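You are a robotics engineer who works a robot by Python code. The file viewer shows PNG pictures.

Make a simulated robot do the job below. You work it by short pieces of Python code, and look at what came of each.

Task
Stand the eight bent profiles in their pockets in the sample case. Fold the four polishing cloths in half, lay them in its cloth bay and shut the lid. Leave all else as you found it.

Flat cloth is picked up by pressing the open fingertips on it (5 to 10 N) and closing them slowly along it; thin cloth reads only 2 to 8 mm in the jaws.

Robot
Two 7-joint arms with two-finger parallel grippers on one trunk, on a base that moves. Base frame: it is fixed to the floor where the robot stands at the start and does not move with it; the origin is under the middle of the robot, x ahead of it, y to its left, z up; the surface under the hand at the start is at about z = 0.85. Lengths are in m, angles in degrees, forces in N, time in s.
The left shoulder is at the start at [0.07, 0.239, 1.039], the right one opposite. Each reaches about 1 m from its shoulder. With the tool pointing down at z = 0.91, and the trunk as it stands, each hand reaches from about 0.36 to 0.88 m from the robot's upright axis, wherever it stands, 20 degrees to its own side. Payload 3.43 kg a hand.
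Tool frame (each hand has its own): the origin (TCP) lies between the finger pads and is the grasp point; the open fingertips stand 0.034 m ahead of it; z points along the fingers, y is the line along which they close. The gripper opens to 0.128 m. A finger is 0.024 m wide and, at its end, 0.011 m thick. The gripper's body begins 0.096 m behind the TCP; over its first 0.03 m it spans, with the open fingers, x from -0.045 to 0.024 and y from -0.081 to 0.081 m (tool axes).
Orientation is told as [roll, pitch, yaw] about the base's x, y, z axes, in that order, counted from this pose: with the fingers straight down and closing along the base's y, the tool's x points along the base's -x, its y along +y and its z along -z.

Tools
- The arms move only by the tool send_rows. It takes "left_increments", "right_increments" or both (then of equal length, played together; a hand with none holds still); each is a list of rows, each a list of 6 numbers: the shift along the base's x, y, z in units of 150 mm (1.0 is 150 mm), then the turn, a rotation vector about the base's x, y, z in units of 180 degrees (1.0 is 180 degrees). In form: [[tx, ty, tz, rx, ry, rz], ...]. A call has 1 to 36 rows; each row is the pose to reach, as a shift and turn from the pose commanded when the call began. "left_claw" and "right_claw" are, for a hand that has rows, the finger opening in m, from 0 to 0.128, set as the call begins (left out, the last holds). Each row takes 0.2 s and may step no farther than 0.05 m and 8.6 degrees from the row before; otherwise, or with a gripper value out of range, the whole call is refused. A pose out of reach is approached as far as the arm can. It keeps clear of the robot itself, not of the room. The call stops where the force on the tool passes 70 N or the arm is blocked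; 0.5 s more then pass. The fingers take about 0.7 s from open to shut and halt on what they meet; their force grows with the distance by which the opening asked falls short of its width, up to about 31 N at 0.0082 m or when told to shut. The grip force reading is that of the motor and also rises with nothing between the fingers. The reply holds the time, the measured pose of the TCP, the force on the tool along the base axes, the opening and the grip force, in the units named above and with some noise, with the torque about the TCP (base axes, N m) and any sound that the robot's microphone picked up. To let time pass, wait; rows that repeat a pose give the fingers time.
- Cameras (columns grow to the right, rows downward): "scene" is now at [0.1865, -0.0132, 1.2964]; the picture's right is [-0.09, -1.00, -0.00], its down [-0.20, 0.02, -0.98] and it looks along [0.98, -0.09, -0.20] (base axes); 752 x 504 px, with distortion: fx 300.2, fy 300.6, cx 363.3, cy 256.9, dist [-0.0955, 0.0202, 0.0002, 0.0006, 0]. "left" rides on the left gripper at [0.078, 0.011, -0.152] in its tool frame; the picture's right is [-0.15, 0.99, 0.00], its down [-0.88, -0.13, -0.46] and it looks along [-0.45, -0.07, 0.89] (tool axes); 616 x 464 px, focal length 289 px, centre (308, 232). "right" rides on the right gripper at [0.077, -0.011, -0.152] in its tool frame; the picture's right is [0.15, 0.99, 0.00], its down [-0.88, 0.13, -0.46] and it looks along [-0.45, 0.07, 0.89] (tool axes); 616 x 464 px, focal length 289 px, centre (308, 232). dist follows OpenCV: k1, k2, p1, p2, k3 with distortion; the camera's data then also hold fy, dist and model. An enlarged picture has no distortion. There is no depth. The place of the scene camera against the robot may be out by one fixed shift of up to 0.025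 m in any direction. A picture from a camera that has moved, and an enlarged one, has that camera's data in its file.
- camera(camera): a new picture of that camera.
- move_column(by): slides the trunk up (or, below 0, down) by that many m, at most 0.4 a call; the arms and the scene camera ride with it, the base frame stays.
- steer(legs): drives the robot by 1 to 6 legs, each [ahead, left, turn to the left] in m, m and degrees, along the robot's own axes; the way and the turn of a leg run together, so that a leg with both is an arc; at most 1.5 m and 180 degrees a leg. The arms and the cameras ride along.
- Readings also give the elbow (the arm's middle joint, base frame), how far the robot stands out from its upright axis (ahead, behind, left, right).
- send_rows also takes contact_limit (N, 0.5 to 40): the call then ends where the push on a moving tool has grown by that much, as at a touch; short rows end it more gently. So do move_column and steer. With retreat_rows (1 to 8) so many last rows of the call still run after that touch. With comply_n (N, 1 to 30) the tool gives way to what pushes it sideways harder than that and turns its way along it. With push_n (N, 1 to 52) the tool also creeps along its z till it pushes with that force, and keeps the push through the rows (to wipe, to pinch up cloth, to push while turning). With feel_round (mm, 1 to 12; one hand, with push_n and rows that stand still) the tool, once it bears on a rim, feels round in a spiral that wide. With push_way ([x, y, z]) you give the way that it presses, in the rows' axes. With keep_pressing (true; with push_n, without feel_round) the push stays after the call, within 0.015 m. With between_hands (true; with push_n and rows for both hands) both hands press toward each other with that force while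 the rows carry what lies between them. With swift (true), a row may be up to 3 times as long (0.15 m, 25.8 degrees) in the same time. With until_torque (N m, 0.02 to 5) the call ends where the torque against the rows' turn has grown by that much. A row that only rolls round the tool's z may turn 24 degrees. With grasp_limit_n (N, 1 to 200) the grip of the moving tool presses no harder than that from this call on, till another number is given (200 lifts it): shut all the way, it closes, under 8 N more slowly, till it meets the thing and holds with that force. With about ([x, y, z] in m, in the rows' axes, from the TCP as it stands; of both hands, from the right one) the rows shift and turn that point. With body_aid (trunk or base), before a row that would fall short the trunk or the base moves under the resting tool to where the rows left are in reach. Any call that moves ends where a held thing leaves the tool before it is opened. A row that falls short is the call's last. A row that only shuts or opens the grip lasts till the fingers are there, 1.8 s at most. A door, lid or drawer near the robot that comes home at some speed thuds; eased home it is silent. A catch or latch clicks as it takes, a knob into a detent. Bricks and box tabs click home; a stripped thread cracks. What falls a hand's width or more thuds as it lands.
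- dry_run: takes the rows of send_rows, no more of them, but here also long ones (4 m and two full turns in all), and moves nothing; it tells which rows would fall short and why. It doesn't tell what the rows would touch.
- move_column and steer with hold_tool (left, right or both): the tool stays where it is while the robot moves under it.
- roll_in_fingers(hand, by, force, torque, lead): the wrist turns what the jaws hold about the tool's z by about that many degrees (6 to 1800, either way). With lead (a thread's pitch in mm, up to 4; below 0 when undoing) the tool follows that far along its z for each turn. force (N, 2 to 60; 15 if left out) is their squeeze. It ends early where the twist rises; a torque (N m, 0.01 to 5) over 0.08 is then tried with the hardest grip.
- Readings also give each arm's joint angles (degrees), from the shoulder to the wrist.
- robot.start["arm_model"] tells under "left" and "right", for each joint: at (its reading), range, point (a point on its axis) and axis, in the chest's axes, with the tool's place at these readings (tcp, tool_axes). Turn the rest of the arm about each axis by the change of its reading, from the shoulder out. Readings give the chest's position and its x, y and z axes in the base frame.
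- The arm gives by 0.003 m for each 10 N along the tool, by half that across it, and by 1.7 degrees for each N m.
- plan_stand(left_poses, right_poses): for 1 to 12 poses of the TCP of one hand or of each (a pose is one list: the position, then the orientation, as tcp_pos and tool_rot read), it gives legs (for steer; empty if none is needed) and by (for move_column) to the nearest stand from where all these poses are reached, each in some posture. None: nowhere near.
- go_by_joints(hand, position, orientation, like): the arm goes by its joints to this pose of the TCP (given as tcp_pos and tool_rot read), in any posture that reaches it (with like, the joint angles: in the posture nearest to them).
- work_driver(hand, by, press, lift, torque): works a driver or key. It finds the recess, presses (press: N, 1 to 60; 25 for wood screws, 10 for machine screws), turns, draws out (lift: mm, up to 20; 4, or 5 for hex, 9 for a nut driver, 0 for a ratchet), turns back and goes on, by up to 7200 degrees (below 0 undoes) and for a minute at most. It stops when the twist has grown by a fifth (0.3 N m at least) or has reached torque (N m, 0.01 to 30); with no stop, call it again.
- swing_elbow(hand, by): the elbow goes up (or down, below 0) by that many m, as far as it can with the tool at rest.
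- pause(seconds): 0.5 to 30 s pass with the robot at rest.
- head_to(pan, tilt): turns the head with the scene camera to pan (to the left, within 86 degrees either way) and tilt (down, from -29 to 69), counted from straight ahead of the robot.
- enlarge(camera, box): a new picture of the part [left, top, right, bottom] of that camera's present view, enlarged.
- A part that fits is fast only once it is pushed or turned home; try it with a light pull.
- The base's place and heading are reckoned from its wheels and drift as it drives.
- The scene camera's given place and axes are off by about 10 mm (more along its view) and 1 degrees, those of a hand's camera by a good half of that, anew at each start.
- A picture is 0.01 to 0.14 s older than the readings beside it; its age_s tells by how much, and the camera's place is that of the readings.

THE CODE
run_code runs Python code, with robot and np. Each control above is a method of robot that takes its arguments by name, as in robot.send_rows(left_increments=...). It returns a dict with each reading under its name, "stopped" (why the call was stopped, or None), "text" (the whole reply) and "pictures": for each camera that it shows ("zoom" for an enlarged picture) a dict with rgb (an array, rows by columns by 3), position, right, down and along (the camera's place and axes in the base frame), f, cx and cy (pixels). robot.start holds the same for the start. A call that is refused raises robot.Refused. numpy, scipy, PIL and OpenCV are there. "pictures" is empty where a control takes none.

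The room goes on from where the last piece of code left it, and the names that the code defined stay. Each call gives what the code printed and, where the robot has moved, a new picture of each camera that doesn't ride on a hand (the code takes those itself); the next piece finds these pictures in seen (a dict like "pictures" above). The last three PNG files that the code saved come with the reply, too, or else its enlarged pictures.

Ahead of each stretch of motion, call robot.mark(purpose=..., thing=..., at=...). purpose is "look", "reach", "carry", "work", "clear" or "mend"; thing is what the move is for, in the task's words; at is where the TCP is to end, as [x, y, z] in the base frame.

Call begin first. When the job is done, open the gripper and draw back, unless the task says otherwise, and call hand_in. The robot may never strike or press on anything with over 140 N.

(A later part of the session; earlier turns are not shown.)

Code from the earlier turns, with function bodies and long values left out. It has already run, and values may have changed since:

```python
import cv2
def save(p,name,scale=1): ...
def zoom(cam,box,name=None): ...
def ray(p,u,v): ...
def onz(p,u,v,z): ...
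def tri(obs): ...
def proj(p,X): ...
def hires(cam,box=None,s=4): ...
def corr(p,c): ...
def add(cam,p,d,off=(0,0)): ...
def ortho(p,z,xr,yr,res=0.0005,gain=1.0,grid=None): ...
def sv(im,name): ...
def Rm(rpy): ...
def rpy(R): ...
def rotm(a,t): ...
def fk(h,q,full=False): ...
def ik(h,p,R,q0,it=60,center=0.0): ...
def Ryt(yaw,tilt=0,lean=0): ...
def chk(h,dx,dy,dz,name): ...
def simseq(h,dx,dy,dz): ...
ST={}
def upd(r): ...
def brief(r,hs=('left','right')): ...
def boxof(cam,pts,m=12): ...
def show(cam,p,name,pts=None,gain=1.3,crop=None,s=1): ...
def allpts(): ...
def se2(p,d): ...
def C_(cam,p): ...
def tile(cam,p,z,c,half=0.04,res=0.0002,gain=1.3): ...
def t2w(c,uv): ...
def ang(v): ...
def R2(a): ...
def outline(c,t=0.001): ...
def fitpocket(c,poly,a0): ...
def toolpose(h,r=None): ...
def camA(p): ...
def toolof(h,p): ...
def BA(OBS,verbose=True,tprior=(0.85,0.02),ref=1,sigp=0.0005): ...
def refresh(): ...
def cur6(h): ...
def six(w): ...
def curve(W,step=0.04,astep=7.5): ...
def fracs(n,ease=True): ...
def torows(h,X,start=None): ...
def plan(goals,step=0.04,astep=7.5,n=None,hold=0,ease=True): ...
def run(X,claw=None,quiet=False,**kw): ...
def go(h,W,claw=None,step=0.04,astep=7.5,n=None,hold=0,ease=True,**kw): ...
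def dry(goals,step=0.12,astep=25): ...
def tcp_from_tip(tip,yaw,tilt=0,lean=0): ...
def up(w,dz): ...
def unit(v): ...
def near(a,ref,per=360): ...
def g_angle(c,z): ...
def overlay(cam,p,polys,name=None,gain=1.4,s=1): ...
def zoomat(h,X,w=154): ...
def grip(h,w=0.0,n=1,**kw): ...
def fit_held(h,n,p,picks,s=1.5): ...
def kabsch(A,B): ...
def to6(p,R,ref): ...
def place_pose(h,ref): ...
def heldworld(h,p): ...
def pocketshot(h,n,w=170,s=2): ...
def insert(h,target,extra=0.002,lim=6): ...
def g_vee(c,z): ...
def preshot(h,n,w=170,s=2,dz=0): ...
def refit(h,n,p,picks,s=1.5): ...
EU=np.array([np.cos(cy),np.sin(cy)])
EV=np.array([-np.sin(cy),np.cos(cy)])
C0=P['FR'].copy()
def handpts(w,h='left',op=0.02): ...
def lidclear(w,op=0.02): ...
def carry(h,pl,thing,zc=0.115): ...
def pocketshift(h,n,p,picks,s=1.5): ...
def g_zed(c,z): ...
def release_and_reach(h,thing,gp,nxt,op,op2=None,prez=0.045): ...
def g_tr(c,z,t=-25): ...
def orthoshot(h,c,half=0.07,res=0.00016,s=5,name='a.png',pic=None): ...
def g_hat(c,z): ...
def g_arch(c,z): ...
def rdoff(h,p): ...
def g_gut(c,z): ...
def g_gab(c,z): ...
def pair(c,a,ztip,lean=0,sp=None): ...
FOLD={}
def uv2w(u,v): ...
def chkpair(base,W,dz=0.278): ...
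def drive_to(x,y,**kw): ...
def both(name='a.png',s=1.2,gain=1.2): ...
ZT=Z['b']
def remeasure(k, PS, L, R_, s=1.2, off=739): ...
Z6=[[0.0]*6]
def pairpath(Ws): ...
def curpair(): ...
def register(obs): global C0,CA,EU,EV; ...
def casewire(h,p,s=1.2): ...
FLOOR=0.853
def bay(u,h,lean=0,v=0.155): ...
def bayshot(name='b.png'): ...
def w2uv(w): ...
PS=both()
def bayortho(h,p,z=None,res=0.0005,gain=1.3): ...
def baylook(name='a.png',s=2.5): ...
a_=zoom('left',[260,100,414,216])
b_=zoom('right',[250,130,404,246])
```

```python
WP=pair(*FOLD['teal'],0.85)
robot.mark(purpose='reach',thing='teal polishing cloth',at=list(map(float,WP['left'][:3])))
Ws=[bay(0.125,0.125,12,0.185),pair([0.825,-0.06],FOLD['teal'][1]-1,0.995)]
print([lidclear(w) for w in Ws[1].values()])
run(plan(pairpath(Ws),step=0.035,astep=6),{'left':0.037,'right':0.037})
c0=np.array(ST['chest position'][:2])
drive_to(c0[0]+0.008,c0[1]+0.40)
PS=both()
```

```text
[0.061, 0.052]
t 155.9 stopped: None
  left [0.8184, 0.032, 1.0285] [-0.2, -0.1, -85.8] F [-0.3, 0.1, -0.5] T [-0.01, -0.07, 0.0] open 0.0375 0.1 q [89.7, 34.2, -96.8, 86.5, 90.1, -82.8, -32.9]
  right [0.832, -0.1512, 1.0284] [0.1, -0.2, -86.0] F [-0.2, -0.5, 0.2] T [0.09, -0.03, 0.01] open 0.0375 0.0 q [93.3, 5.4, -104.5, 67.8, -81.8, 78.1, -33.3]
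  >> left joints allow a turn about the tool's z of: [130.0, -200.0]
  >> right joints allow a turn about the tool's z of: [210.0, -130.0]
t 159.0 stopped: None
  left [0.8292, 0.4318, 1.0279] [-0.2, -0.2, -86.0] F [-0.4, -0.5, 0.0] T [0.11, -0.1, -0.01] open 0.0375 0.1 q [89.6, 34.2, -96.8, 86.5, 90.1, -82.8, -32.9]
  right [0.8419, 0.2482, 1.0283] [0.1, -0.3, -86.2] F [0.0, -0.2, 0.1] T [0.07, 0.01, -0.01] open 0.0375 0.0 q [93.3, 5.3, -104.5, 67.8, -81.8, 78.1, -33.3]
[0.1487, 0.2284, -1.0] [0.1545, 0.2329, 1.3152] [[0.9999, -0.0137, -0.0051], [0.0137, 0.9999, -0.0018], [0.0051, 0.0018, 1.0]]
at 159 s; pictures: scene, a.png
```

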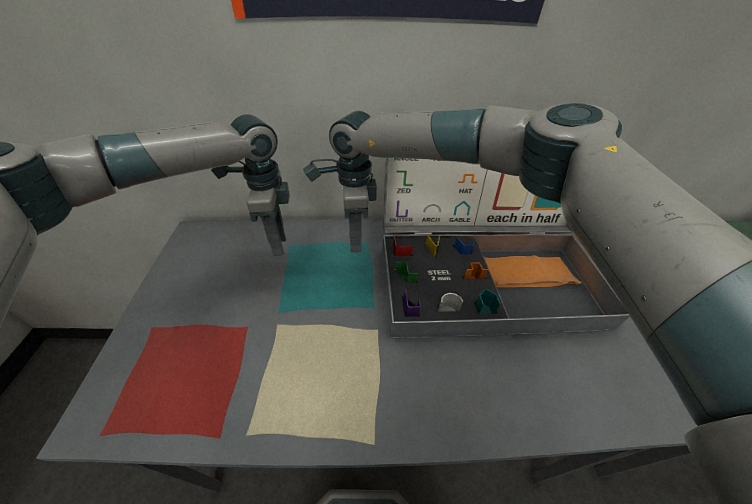

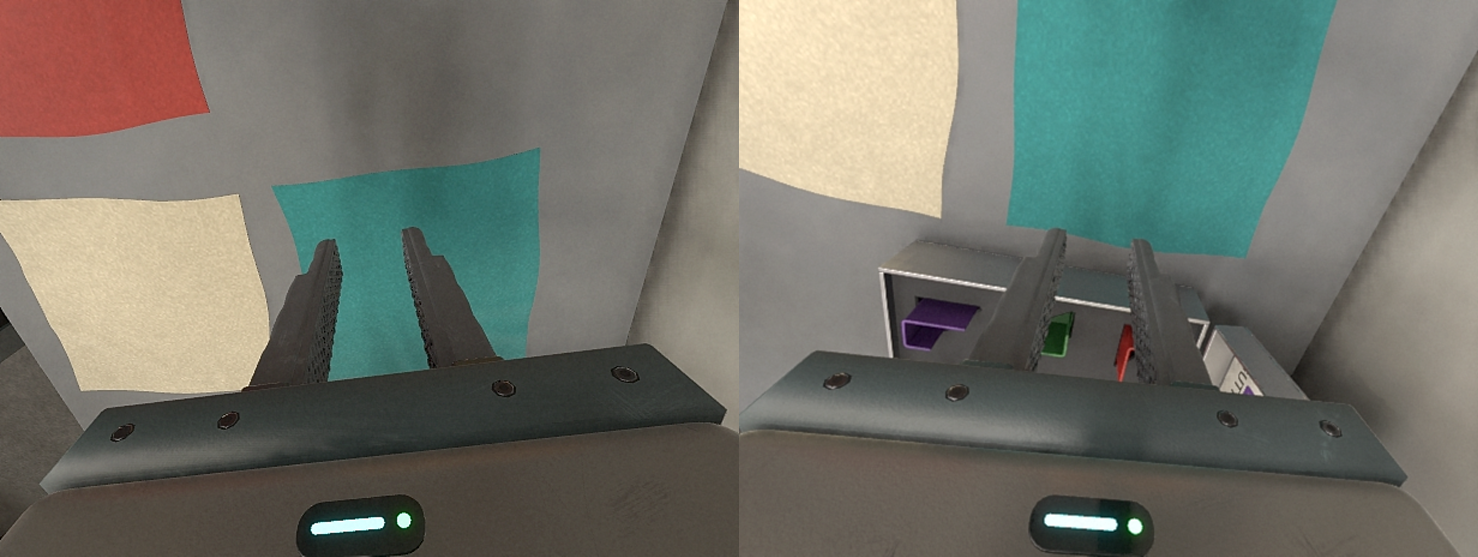

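```python
fc,fa=remeasure('teal',PS,[(540,148),(272,186)],[(1247,257),(1007,224)]);print(fc,fa)
def pinch(k,fc,fa,via=None):
    W=pair(fc,fa,ZT+0.0065)
    run(plan(pairpath((via or [])+[W])))
    robot.mark(purpose='work',thing=k+' polishing cloth',at=list(map(float,W['left'][:3]-[0,0,0.003])))
    r=upd(robot.send_rows(left_increments=Z6*4,right_increments=Z6*4,push_n=7));brief(r)
    assert min(r['left_contact_force'][2],r['right_contact_force'][2])>4
    r=upd(robot.send_rows(left_increments=Z6*2,right_increments=Z6*2,left_claw=0.0,right_claw=0.0,push_n=7,grasp_limit_n=7.5));brief(r)
pinch('teal',fc+[0.0015,0],fa)
PS=both()
a_=zoom('left',[230,110,384,226]);b_=zoom('right',[230,110,384,226])
sv(np.hstack([overlay('left',a_,[]),overlay('right',b_,[])]),'b.png')
```

```text
change mm [[7.1, -12.8], [6.3, -13.7], [4.6, -9.7], [7.2, -9.6]]
[0.8723 0.3302] 4.692293306694339
t 160.7 stopped: None
  left [0.8659, 0.4207, 0.8879] [0.1, -0.2, -85.6] F [-0.7, -0.3, 0.6] T [0.06, -0.13, 0.01] open 0.0375 0.0 q [78.3, 26.6, -99.3, 69.7, 84.8, -72.4, -40.1]
  right [0.8807, 0.2371, 0.8879] [0.1, 0.2, -85.2] F [-0.1, 0.2, 0.7] T [-0.01, -0.02, -0.01] open 0.0375 0.0 q [80.3, -0.8, -107.0, 46.8, -85.7, 70.7, -47.2]
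  >> left joints allow a turn about the tool's z of: [130.0, -210.0]
  >> right joints allow a turn about the tool's z of: [220.0, -120.0]
t 162.0 stopped: None
  left [0.8663, 0.4206, 0.8849] [0.1, -0.2, -85.5] F [-1.8, 0.7, 8.8] T [0.14, 0.03, -0.01] open 0.0375 0.4 q [77.9, 26.1, -99.2, 68.5, 84.8, -72.3, -40.6]
  right [0.881, 0.2374, 0.8853] [0.0, 0.1, -85.3] F [-2.0, -0.4, 6.8] T [0.04, 0.04, 0.02] open 0.0372 0.1 q [79.8, -1.5, -106.9, 45.1, -85.5, 70.8, -48.2]
  >> left joints allow a turn about the tool's z of: [130.0, -210.0]
  >> right joints allow a turn about the tool's z of: [220.0, -120.0]
t 165.8 stopped: None
  left [0.8669, 0.4203, 0.8849] [0.3, 0.1, -85.4] F [0.3, -0.4, 7.2] T [0.04, -0.1, -0.02] open 0.002 7.0 q [77.8, 26.1, -99.0, 68.6, 84.3, -72.5, -40.2]
  right [0.8811, 0.2378, 0.8853] [-0.1, -0.1, -85.3] F [-2.4, 0.7, 8.6] T [-0.1, 0.11, 0.02] open 0.002 7.6 q [79.8, -1.8, -107.0, 44.7, -85.6, 71.0, -48.2]
  >> left joints allow a turn about the tool's z of: [130.0, -210.0]
  >> right joints allow a turn about the tool's z of: [220.0, -120.0]
at 166 s; pictures: scene, a.png, b.png
```

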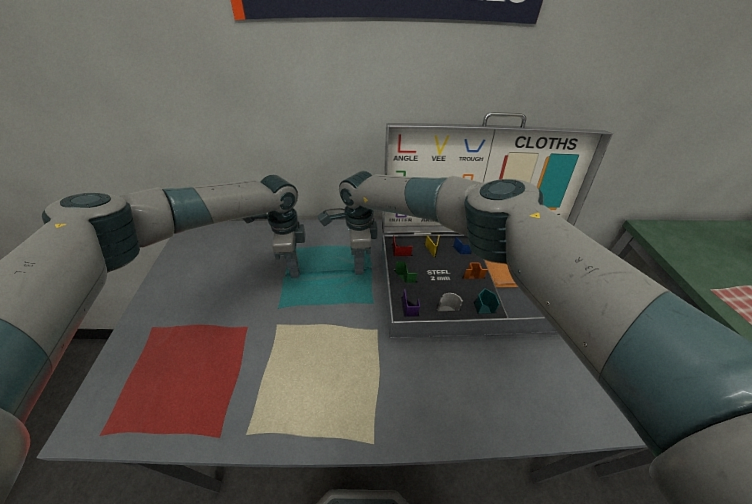

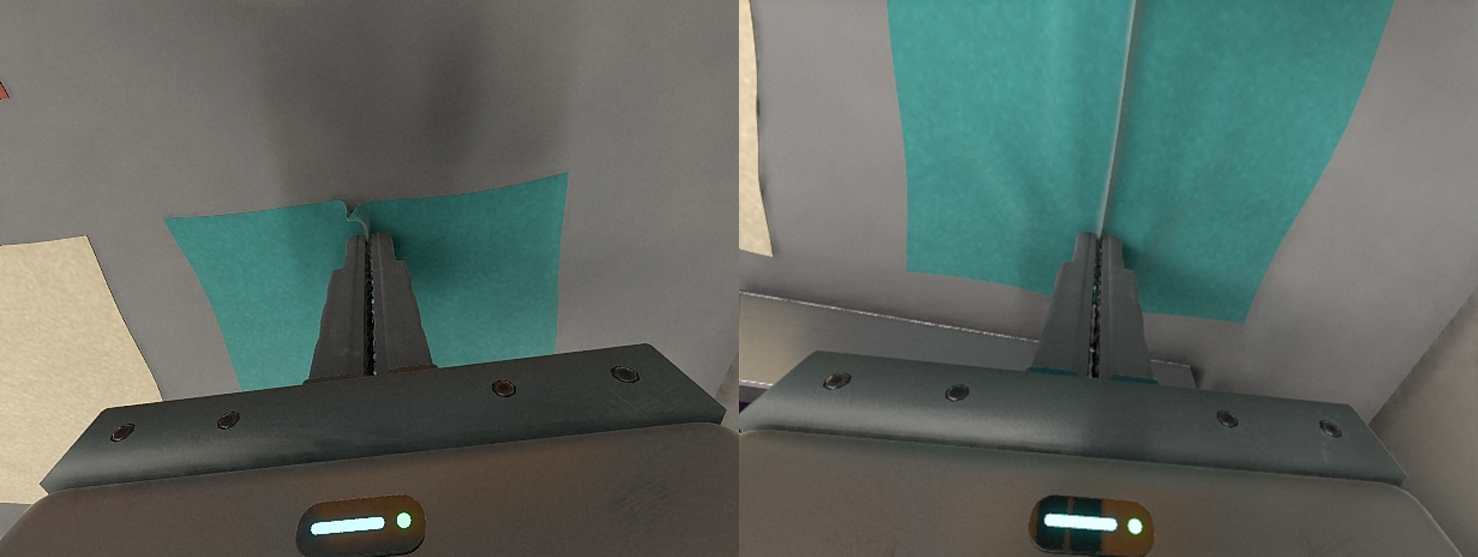

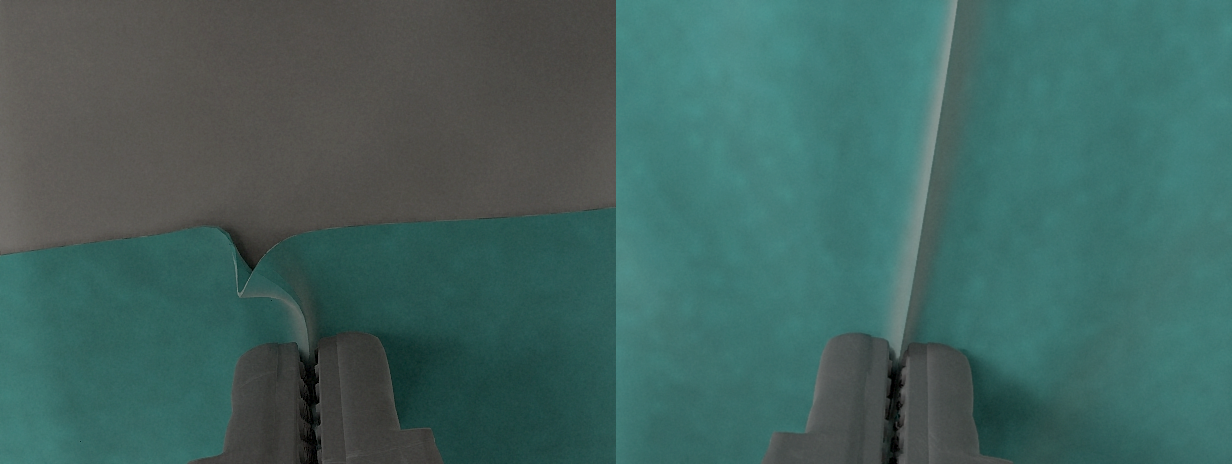

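```python
c,a,z,sp=curpair();print(c,a,z,sp)
Wl=pair(c+[-0.025,0],1.5,1.085,0,sp)
robot.mark(purpose='work',thing='teal polishing cloth',at=list(map(float,Wl['left'][:3])))
run(plan(pairpath([pair(c,a,z+0.12,0,sp),Wl]),step=0.024))
zoom('scene',[220,130,440,330],'b.png');
assert min(ST['left_opening'],ST['right_opening'])>0.001 and not ST['stopped']
```

```text
[0.8741 0.3291] 4.375001799388997 0.8511003107088218 0.09158580156693663
t 168.8 stopped: None
  left [0.8458, 0.4206, 1.115] [-0.2, -0.4, -88.4] F [-0.1, -1.3, -0.3] T [-0.02, -0.04, -0.03] open 0.002 6.9 q [95.7, 32.0, -93.3, 82.4, 95.0, -90.1, -37.3]
  right [0.8519, 0.2366, 1.1157] [-0.1, 0.3, -88.7] F [-0.3, 1.1, 0.0] T [0.07, -0.05, -0.01] open 0.002 7.4 q [99.0, 6.5, -100.0, 66.4, -78.2, 85.1, -33.5]
  >> left joints allow a turn about the tool's z of: [130.0, -210.0]
  >> right joints allow a turn about the tool's z of: [210.0, -130.0]
at 169 s; pictures: scene, b.png
```

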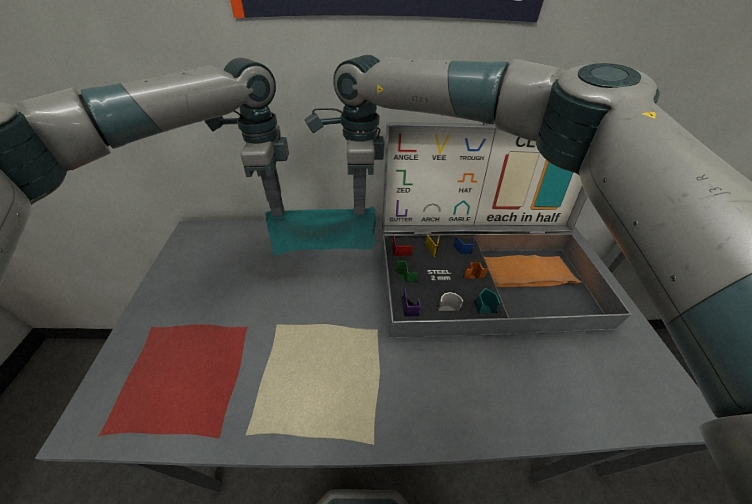

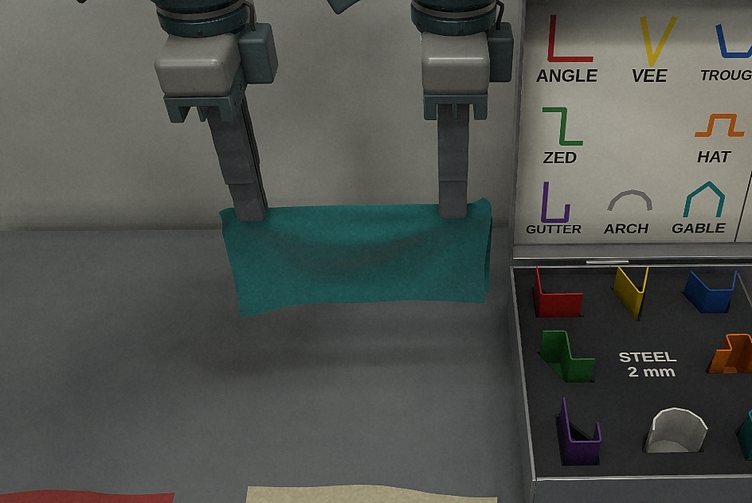

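```python
robot.mark(purpose='carry',thing='teal polishing cloth',at=[0.81,-0.165,0.9])
drive_to(0.148,-0.175)
PS=both()
```

```text
t 171.3 stopped: None
  left [0.8395, -0.0027, 1.1151] [-0.2, 0.2, -88.4] F [-0.3, -1.6, 0.0] T [0.07, -0.08, -0.01] open 0.002 6.9 q [95.8, 31.8, -93.4, 82.2, 94.8, -90.3, -37.2]
  right [0.8447, -0.1865, 1.1156] [0.0, 0.5, -88.8] F [0.1, 0.8, 0.2] T [0.06, 0.05, 0.0] open 0.002 6.7 q [99.0, 6.5, -99.9, 66.5, -78.3, 85.1, -33.5]
[0.1384, -0.1866, -0.9] [0.1478, -0.1916, 1.3135] [[0.9999, -0.0158, -0.0053], [0.0158, 0.9999, 0.0022], [0.0053, -0.0023, 1.0]]
at 171 s; pictures: scene, a.png
```

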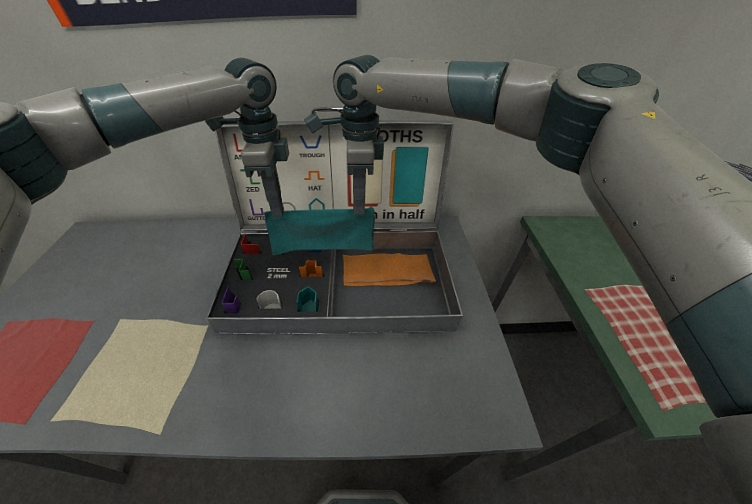

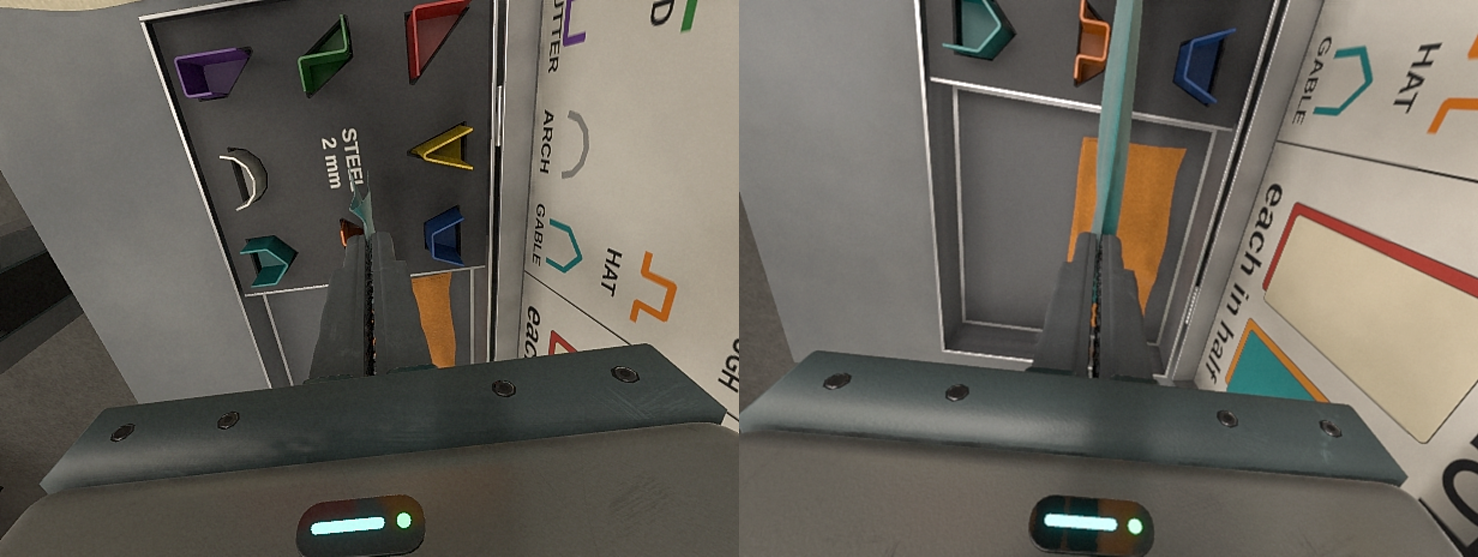

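```python
def reg2(L,R_,s=1.2): register([('left',PS['left'],k,u/s,v/s) for k,(u,v) in L.items()]+[('right',PS['right'],k,(u-739)/s,v/s) for k,(u,v) in R_.items()])
reg2({'FL':(140,17),'divB':(484,267),'divF':(245,296)},{'divF':(931,79),'divB':(1231,129),'FR':(942,351)})
c,a,z,sp=curpair()
Ws=[bay(0.215,0.222,16,0.21),bay(0.255,0.19,27,0.157),bay(0.268,0.138,30)]
run(plan(pairpath(Ws),step=0.022,astep=4))
BS=bayshot('c.png')
run(plan(pairpath([bay(0.260,0.120,30),bay(0.236,0.101,30),bay(0.2,0.066,30),bay(0.155,0.020,30)]),step=0.015))
PS=both();BS=bayshot()
```

```text
case origin [ 0.6757 -0.42  ] shift [-0.01   -0.0107] yaw 0.8 res mm [[-0.0, -0.7], [2.4, 0.7], [0.5, -0.5], [-2.1, 0.4], [0.2, 0.3], [-1.0, -0.3]]
t 176.1 stopped: None
  left [0.9235, -0.1668, 1.0196] [29.7, 0.0, -89.2] F [-0.9, -0.8, 0.0] T [-0.01, -0.16, -0.02] open 0.002 6.9 q [88.0, 14.8, -100.5, 80.1, 60.4, -69.0, -14.4]
  right [0.9259, -0.3504, 1.0199] [29.9, -0.3, -89.0] F [-0.8, 0.3, 0.8] T [0.14, -0.04, 0.07] open 0.002 6.5 q [93.4, 27.1, -109.3, 86.3, -115.2, 58.4, -21.5]
  >> left joints allow a turn about the tool's z of: [160.0, -240.0]
  >> right joints allow a turn about the tool's z of: [240.0, -160.0]
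t 179.1 stopped: None
  left [0.8097, -0.1706, 0.9035] [30.2, 0.0, -89.2] F [-0.6, -1.0, -0.2] T [-0.08, -0.15, -0.06] open 0.002 6.6 q [78.4, 17.5, -106.4, 97.2, 43.9, -72.2, 5.3]
  right [0.8123, -0.3548, 0.9034] [29.9, 0.3, -89.4] F [-1.1, 0.7, 1.0] T [0.17, -0.07, 0.08] open 0.002 7.2 q [83.2, 32.5, -113.2, 103.8, -136.4, 60.8, -0.7]
  >> left joints allow a turn about the tool's z of: [200.0, -240.0]
  >> right joints allow a turn about the tool's z of: [220.0, -200.0]
at 179 s; pictures: scene, c.png, a.png, b.png
```

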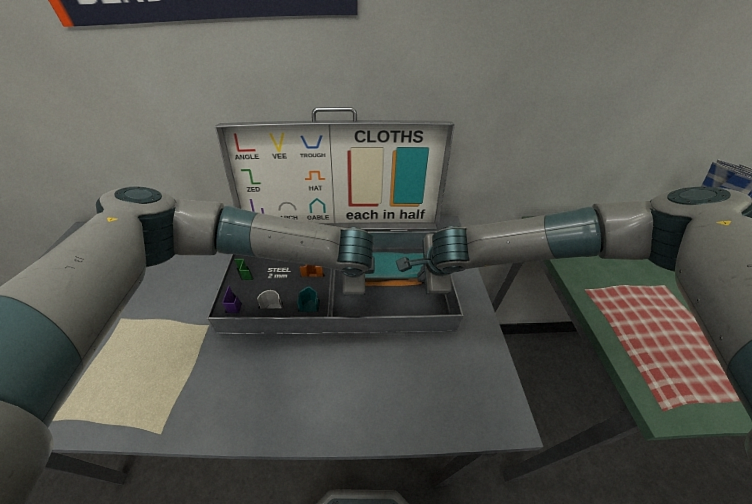

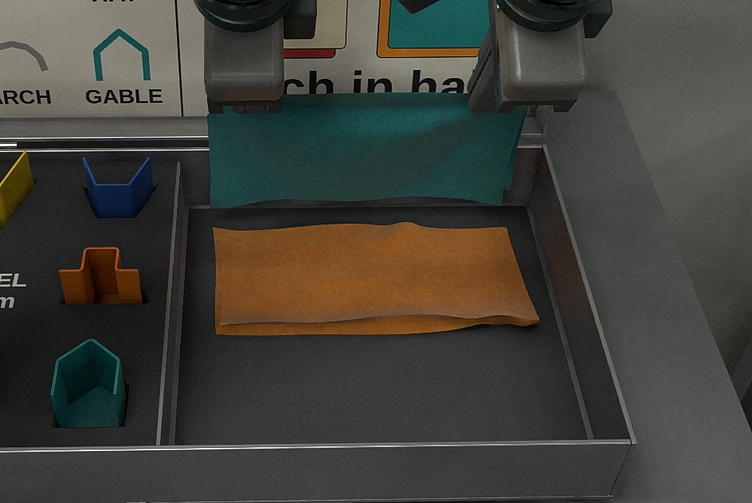

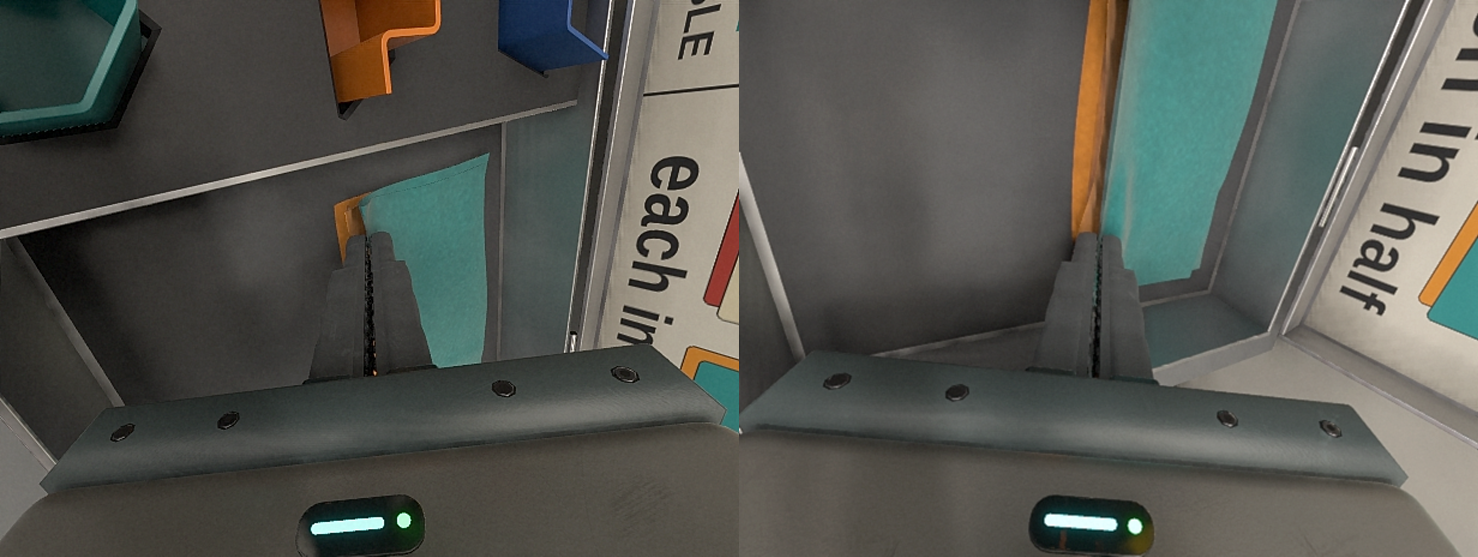

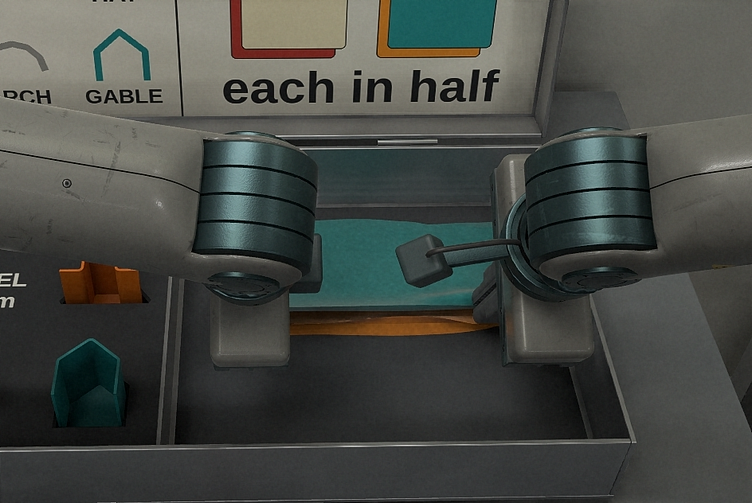

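```python
robot.mark(purpose='clear',thing='teal polishing cloth',at=list(map(float,bay(0.11,0.1,15)['left'][:3])))
run(plan(pairpath([bay(0.153,0.023,30)]),n=1,hold=1),{'left':0.016,'right':0.016},quiet=True,grasp_limit_n=200)
run(plan(pairpath([bay(0.133,0.036,30),bay(0.115,0.085,20),bay(0.08,0.135,9,0.19)]),step=0.025,astep=5))
BL_=baylook();BS=bayshot()
```

```text
t 182.0 stopped: None
  left [0.7464, -0.1374, 1.0221] [9.1, -0.1, -89.3] F [-0.2, 0.0, -0.6] T [0.01, -0.07, -0.02] open 0.016 0.1 q [89.2, 24.0, -97.6, 104.3, 77.9, -81.2, -6.5]
  right [0.7491, -0.3214, 1.0224] [8.8, 0.2, -89.2] F [-0.5, -0.2, 0.1] T [0.06, -0.06, 0.01] open 0.016 0.1 q [96.7, 30.4, -108.0, 106.6, -97.6, 71.8, -14.0]
  >> left joints allow a turn about the tool's z of: [160.0, -190.0]
  >> right joints allow a turn about the tool's z of: [190.0, -150.0]
at 182 s; pictures: scene, a.png, b.png
```

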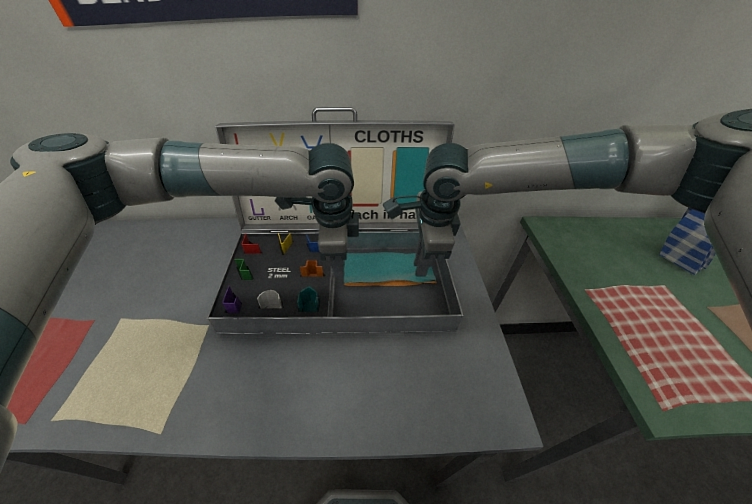

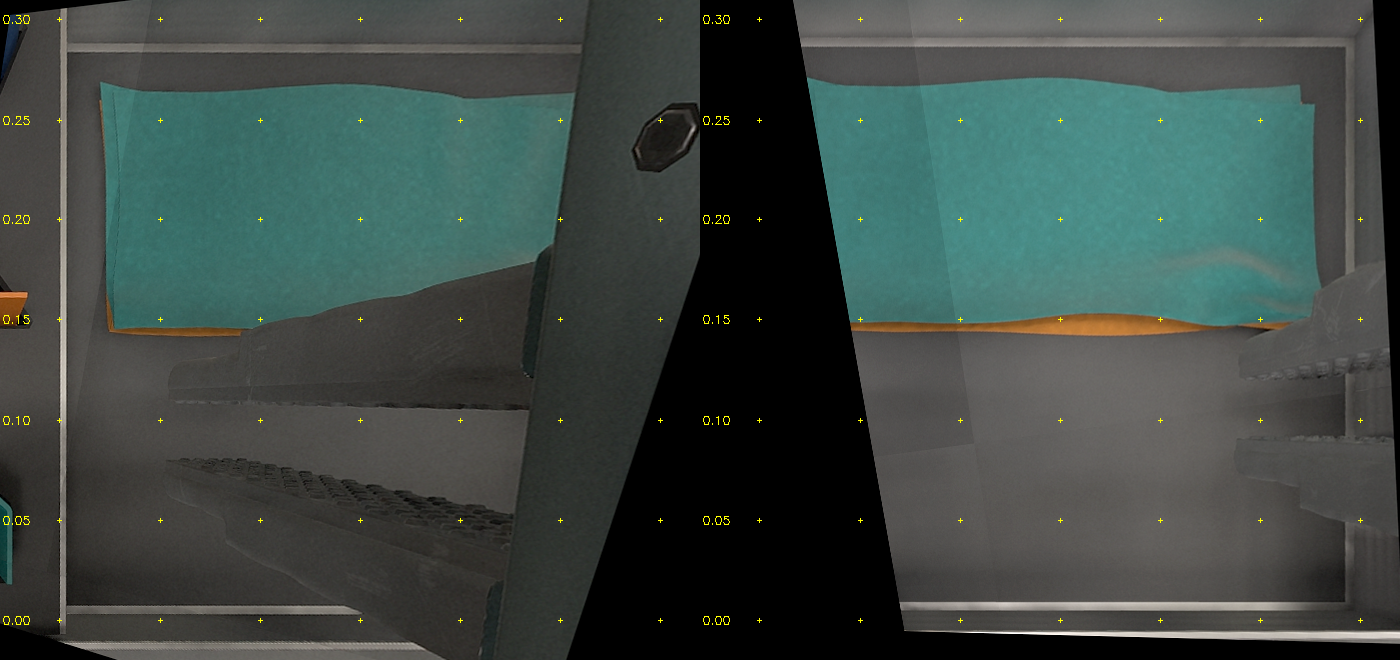

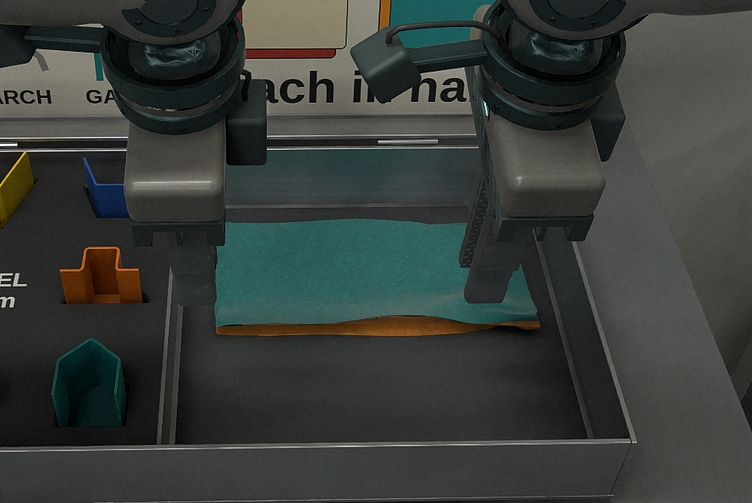

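```python
WP=pair(*FOLD['red'],0.85)
robot.mark(purpose='reach',thing='red polishing cloth',at=list(map(float,WP['left'][:3])))
W=pair([0.575,-0.095],FOLD['red'][1]-0.5,0.99)
run(plan(pairpath([W]),step=0.035,astep=6),{'left':0.037,'right':0.037})
c0=np.array(ST['chest position'][:2])
drive_to(c0[0]-0.010,c0[1]+0.722)
PS=both()
```

```text
t 184.8 stopped: None
  left [0.5718, -0.0009, 1.0236] [-0.3, -0.3, -87.4] F [0.1, -0.6, -0.1] T [0.13, 0.0, -0.01] open 0.037 0.0 q [88.7, 46.6, -98.4, 135.4, 82.7, -83.8, 2.7]
  right [0.5789, -0.1857, 1.0233] [0.1, -0.2, -87.6] F [0.0, 0.2, 0.2] T [-0.03, 0.01, 0.0] open 0.037 0.1 q [95.2, 14.1, -104.4, 120.6, -92.6, 76.4, 12.9]
  >> left joints allow a turn about the tool's z of: [170.0, -170.0]
  >> right joints allow a turn about the tool's z of: [160.0, -180.0]
t 188.7 stopped: None
  left [0.5563, 0.7259, 1.0233] [-0.4, -0.4, -87.6] F [0.1, -0.1, -0.1] T [0.03, 0.01, 0.0] open 0.037 0.1 q [88.7, 46.4, -98.4, 135.4, 82.8, -83.8, 2.9]
  right [0.5628, 0.541, 1.0231] [0.1, -0.3, -87.8] F [0.2, 0.0, -0.4] T [0.03, 0.05, -0.02] open 0.037 0.0 q [95.2, 14.3, -104.4, 120.8, -92.7, 76.4, 12.9]
[0.1278, 0.5369, -1.2] [0.1301, 0.5426, 1.3126] [[0.9998, -0.0193, -0.0043], [0.0192, 0.9998, -0.0032], [0.0043, 0.0031, 1.0]]
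at 189 s; pictures: scene, a.png
```

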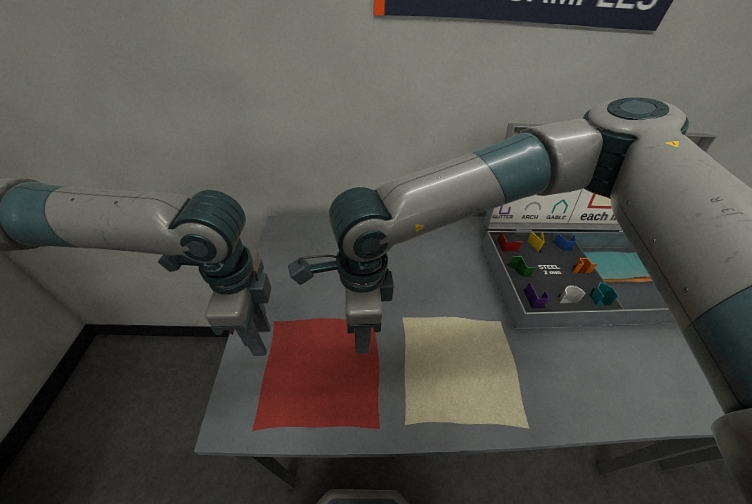

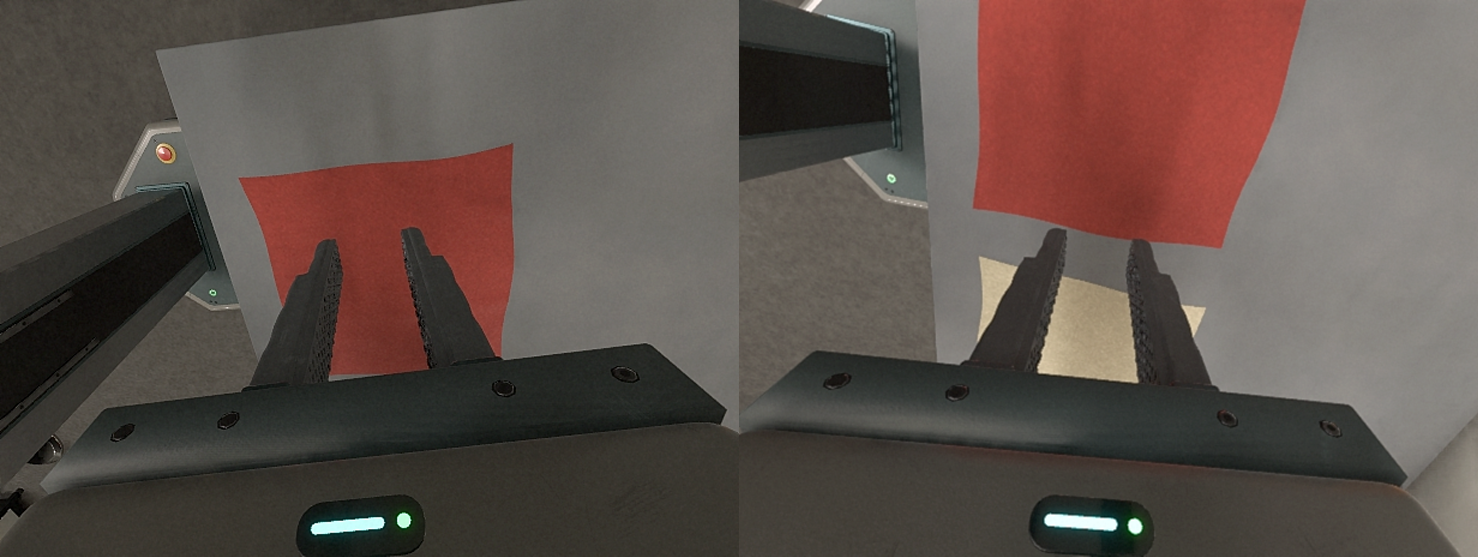

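```python
fc,fa=remeasure('red',PS,[(513,143),(239,178)],[(1221,247),(973,208)]);print(fc,fa)
pinch('red',fc+[0.0015,0],fa)
PS=both()
a_=zoom('left',[230,110,384,226]);b_=zoom('right',[230,110,384,226])
sv(np.hstack([overlay('left',a_,[]),overlay('right',b_,[])]),'b.png')
```

```text
change mm [[11.7, -15.1], [6.7, -12.6], [8.5, -7.9], [13.6, -8.8]]
[0.566  0.6319] 1.666240768803732
t 190.9 stopped: None
  left [0.5643, 0.7214, 0.8881] [0.2, 0.2, -88.6] F [-0.1, -0.2, 0.2] T [0.04, -0.01, 0.01] open 0.037 0.1 q [75.4, 43.6, -106.1, 126.8, 64.7, -76.4, 0.4]
  right [0.57, 0.538, 0.8884] [-0.1, 0.1, -88.3] F [0.0, 0.1, 0.5] T [-0.02, 0.02, 0.0] open 0.037 0.0 q [83.0, 12.7, -113.1, 113.0, -106.9, 70.3, 11.8]
  >> left joints allow a turn about the tool's z of: [190.0, -180.0]
  >> right joints allow a turn about the tool's z of: [180.0, -190.0]
t 191.8 stopped: None
  left [0.5649, 0.7209, 0.885] [0.2, 0.2, -88.6] F [0.5, 1.6, 9.4] T [0.03, 0.11, -0.01] open 0.037 0.0 q [75.0, 43.4, -106.1, 126.2, 64.6, -76.2, 0.0]
  right [0.5699, 0.5378, 0.8851] [0.1, 0.1, -88.3] F [0.4, -1.5, 8.8] T [-0.02, 0.04, -0.01] open 0.037 0.2 q [82.6, 12.7, -113.3, 112.6, -107.4, 70.2, 11.7]
  >> left joints allow a turn about the tool's z of: [190.0, -190.0]
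  >> right joints allow a turn about the tool's z of: [180.0, -190.0]
t 195.5 stopped: None
  left [0.5658, 0.7208, 0.885] [0.4, -0.1, -88.4] F [1.5, 0.7, 7.0] T [0.0, -0.11, 0.0] open 0.002 7.4 q [74.8, 43.7, -105.9, 126.3, 64.3, -76.0, 0.2]
  right [0.5694, 0.5382, 0.8851] [0.1, -0.1, -88.2] F [-0.1, -0.5, 7.2] T [-0.01, 0.02, -0.01] open 0.002 7.0 q [82.6, 12.6, -113.2, 112.7, -107.4, 70.4, 11.7]
  >> left joints allow a turn about the tool's z of: [190.0, -190.0]
  >> right joints allow a turn about the tool's z of: [180.0, -190.0]
at 196 s; pictures: scene, a.png, b.png
```

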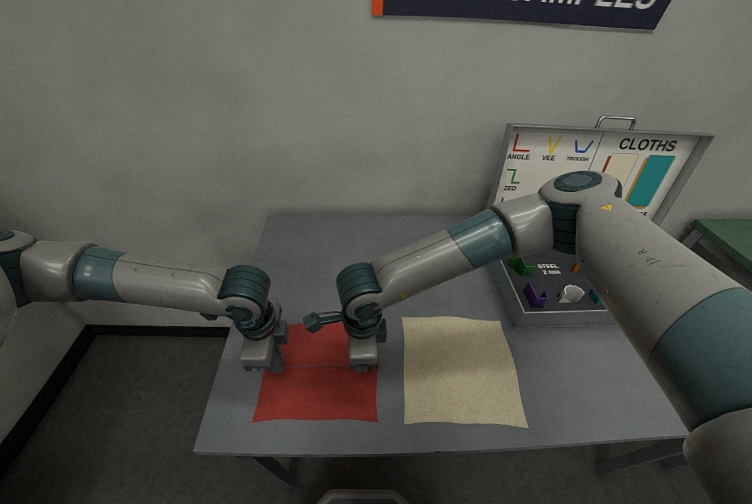

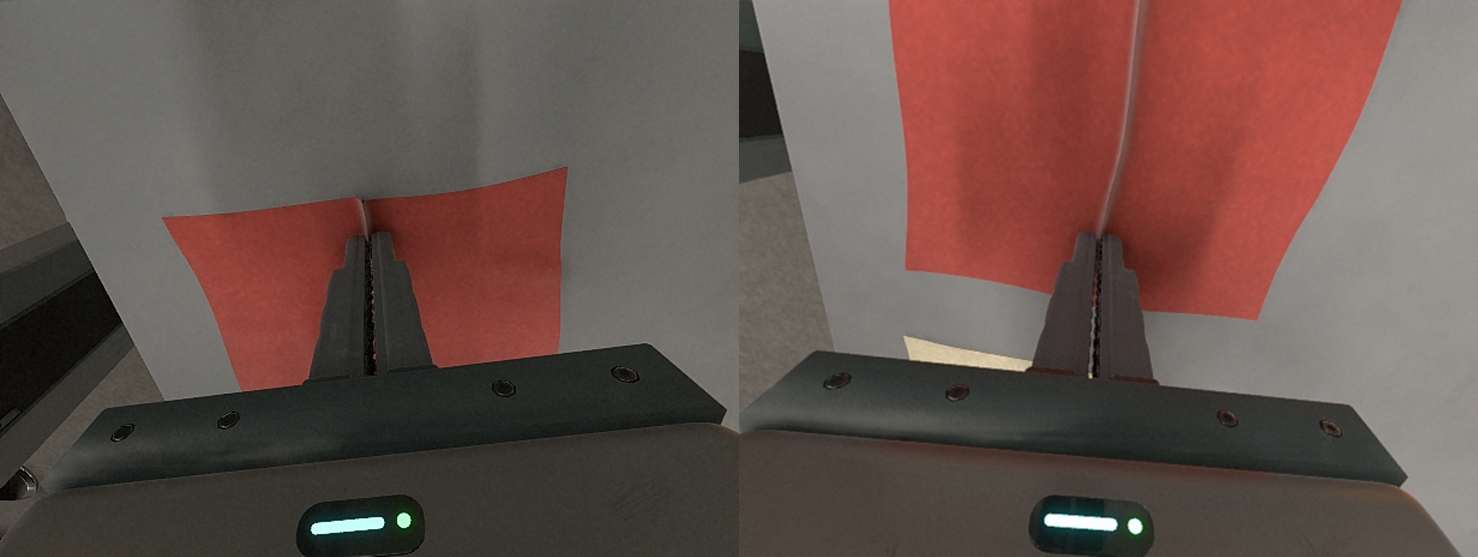

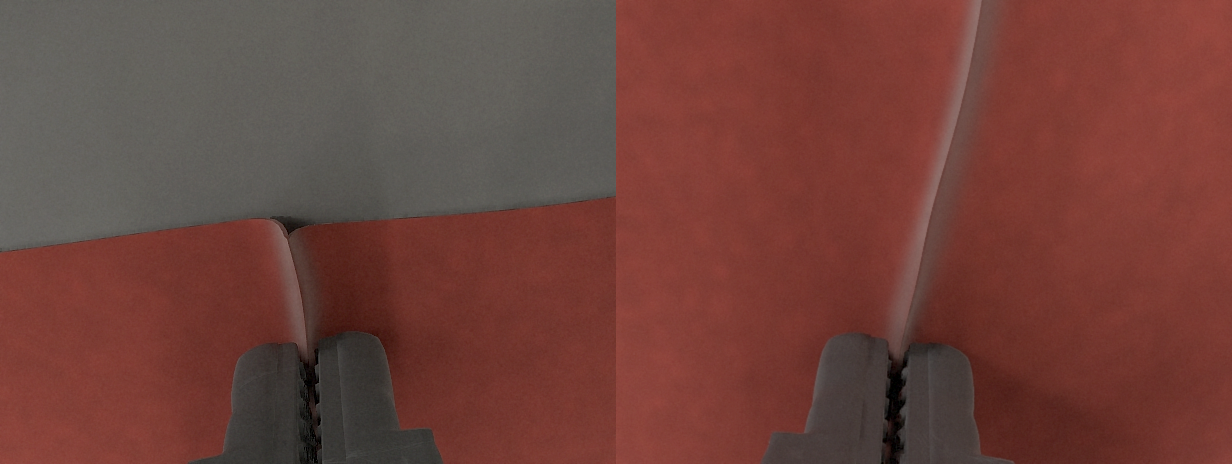

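```python
c,a,z,sp=curpair();print(c,a,z,sp)
Wl=pair(c+[0.03,0],1.2,1.07,0,sp)
robot.mark(purpose='work',thing='red polishing cloth',at=list(map(float,Wl['left'][:3])))
run(plan(pairpath([pair(c,a,z+0.12,0,sp),Wl]),step=0.024))
assert min(ST['left_opening'],ST['right_opening'])>0.001 and not ST['stopped']
robot.mark(purpose='carry',thing='red polishing cloth',at=[0.81,-0.17,0.9])
drive_to(0.142,-0.178)
PS=both();zoom('scene',[190,230,480,424],'b.png');
```

```text
[0.5678 0.6294] 1.0736711032312911 0.8510504919547602 0.09131842581656473
t 198.3 stopped: None
  left [0.5947, 0.7211, 1.1016] [-0.3, 0.1, -88.9] F [-0.3, -0.7, -0.6] T [0.05, -0.07, -0.01] open 0.002 7.4 q [96.5, 45.4, -92.9, 129.2, 94.7, -88.6, -4.2]
  right [0.6004, 0.5382, 1.1019] [-0.1, 0.1, -88.7] F [-0.1, -0.1, -0.1] T [0.12, -0.01, 0.0] open 0.002 7.3 q [101.1, 16.0, -98.0, 115.1, -82.5, 81.0, 5.4]
  >> left joints allow a turn about the tool's z of: [160.0, -170.0]
  >> right joints allow a turn about the tool's z of: [170.0, -170.0]
t 202.7 stopped: None
  left [0.6137, 0.01, 1.1016] [-0.2, 0.1, -89.3] F [-0.1, -0.5, -0.4] T [0.01, -0.03, -0.01] open 0.002 7.1 q [96.5, 45.4, -92.9, 129.1, 94.6, -88.6, -4.2]
  right [0.6179, -0.173, 1.1017] [-0.1, 0.1, -89.1] F [-0.3, 0.3, -0.3] T [0.03, -0.05, 0.0] open 0.002 7.3 q [101.1, 16.1, -98.0, 115.2, -82.5, 81.0, 5.4]
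[0.1441, -0.1669, -1.6] [0.1475, -0.1687, 1.3107] [[0.9996, -0.0263, -0.0043], [0.0263, 0.9997, -0.0004], [0.0043, 0.0003, 1.0]]
at 203 s; pictures: scene, a.png, b.png
```

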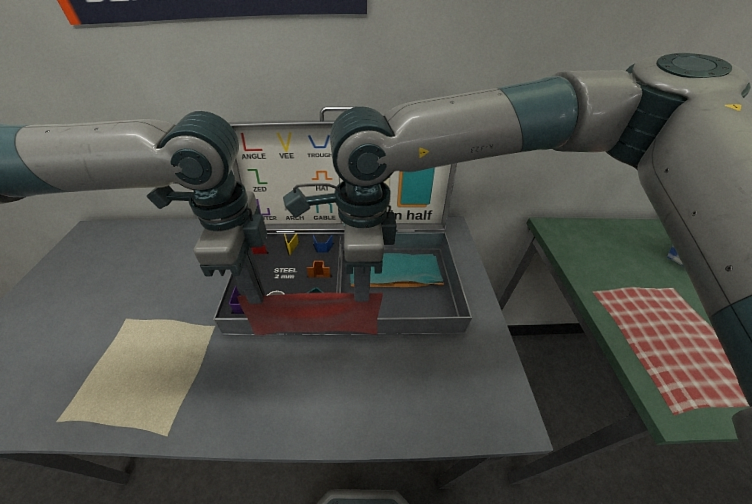

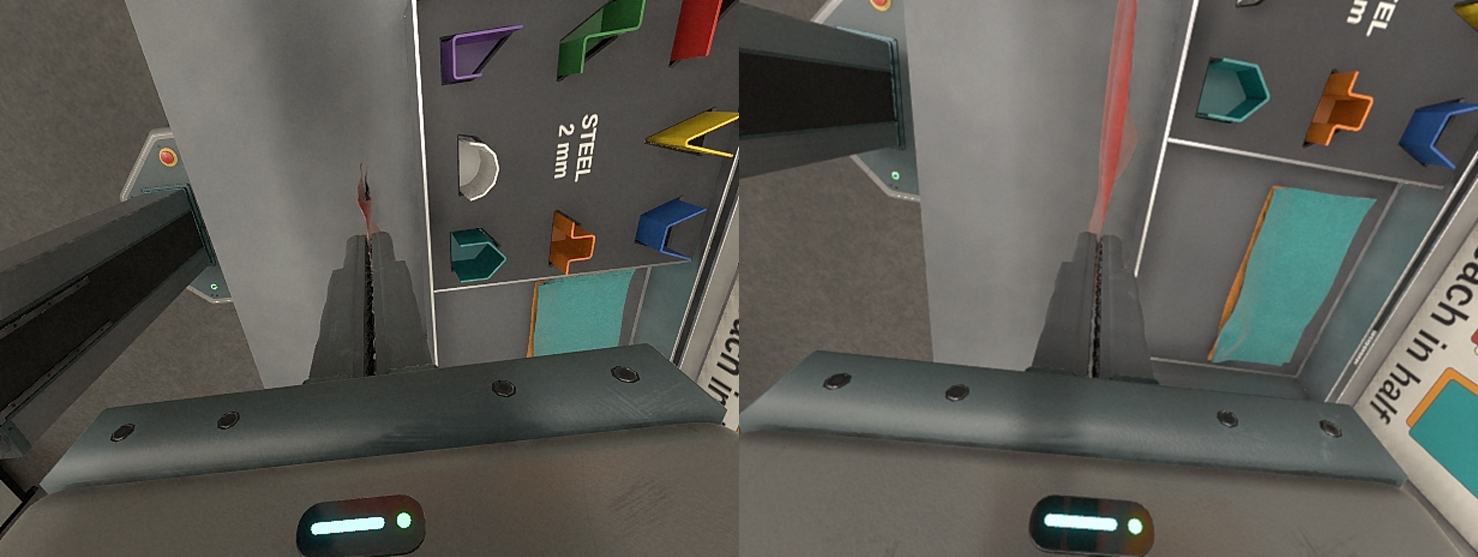

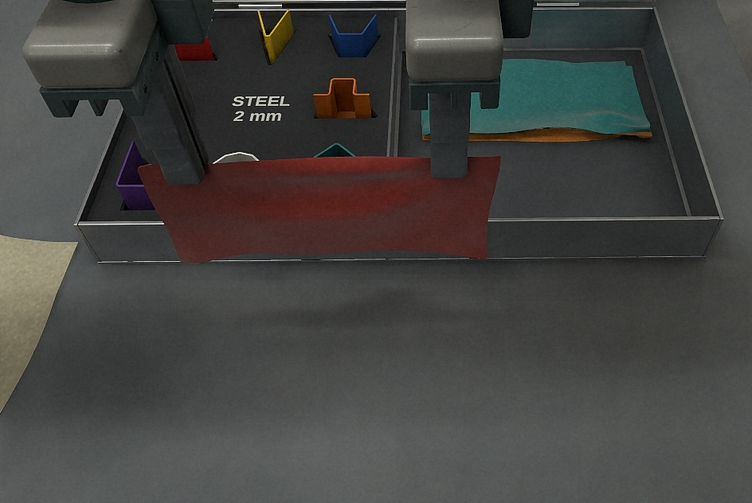

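```python
reg2({'divB':(692,260),'divF':(435,291)},{'divF':(1168,141),'divB':(1442,188)})
c,a,z,sp=curpair();print(w2uv(c),z-FLOOR)
Ws=[bay(-0.02,0.215,-6,0.2),bay(0.030,0.195,-15,0.158),bay(0.020,0.135,-20)]
for u,h,l in[(0.02,0.135,-20),(0.13,0.018,-20),(0.142,0.036,-18),(0.14,0.08,-12)]: print(u,[lidclear(w,0.016) for w in bay(u,h,l).values()])
dry(pairpath(Ws+[bay(0.13,0.018,-20)]),0.06,12)
run(plan(pairpath(Ws),step=0.022,astep=4))
PS=both();BS=bayshot()
```

```text
case origin [ 0.6685 -0.423 ] shift [-0.0172 -0.0138] yaw -0.11 res mm [[2.8, -1.1], [-0.6, -1.4], [-2.6, 1.4], [0.4, 1.1]]
[-0.0534  0.3415] 0.21465018124704272
0.02 [0.13, 0.13]
0.13 [0.005, 0.005]
0.142 [0.003, 0.003]
0.14 [0.035, 0.035]
8 rows: every row is in reach
t 207.2 stopped: None
  left [0.7006, -0.1765, 1.0201] [-19.8, 0.1, -90.3] F [0.0, -0.4, 0.3] T [0.07, -0.03, 0.0] open 0.002 7.0 q [85.9, 14.5, -93.9, 85.0, 105.0, -91.0, -18.7]
  right [0.7007, -0.359, 1.0196] [-19.9, 0.0, -90.0] F [0.9, -0.5, -0.3] T [0.08, 0.17, -0.06] open 0.002 7.4 q [91.3, 32.7, -102.3, 93.5, -72.8, 88.9, -32.7]
  >> left joints allow a turn about the tool's z of: [150.0, -220.0]
  >> right joints allow a turn about the tool's z of: [220.0, -140.0]
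at 207 s; pictures: scene, a.png, b.png
```

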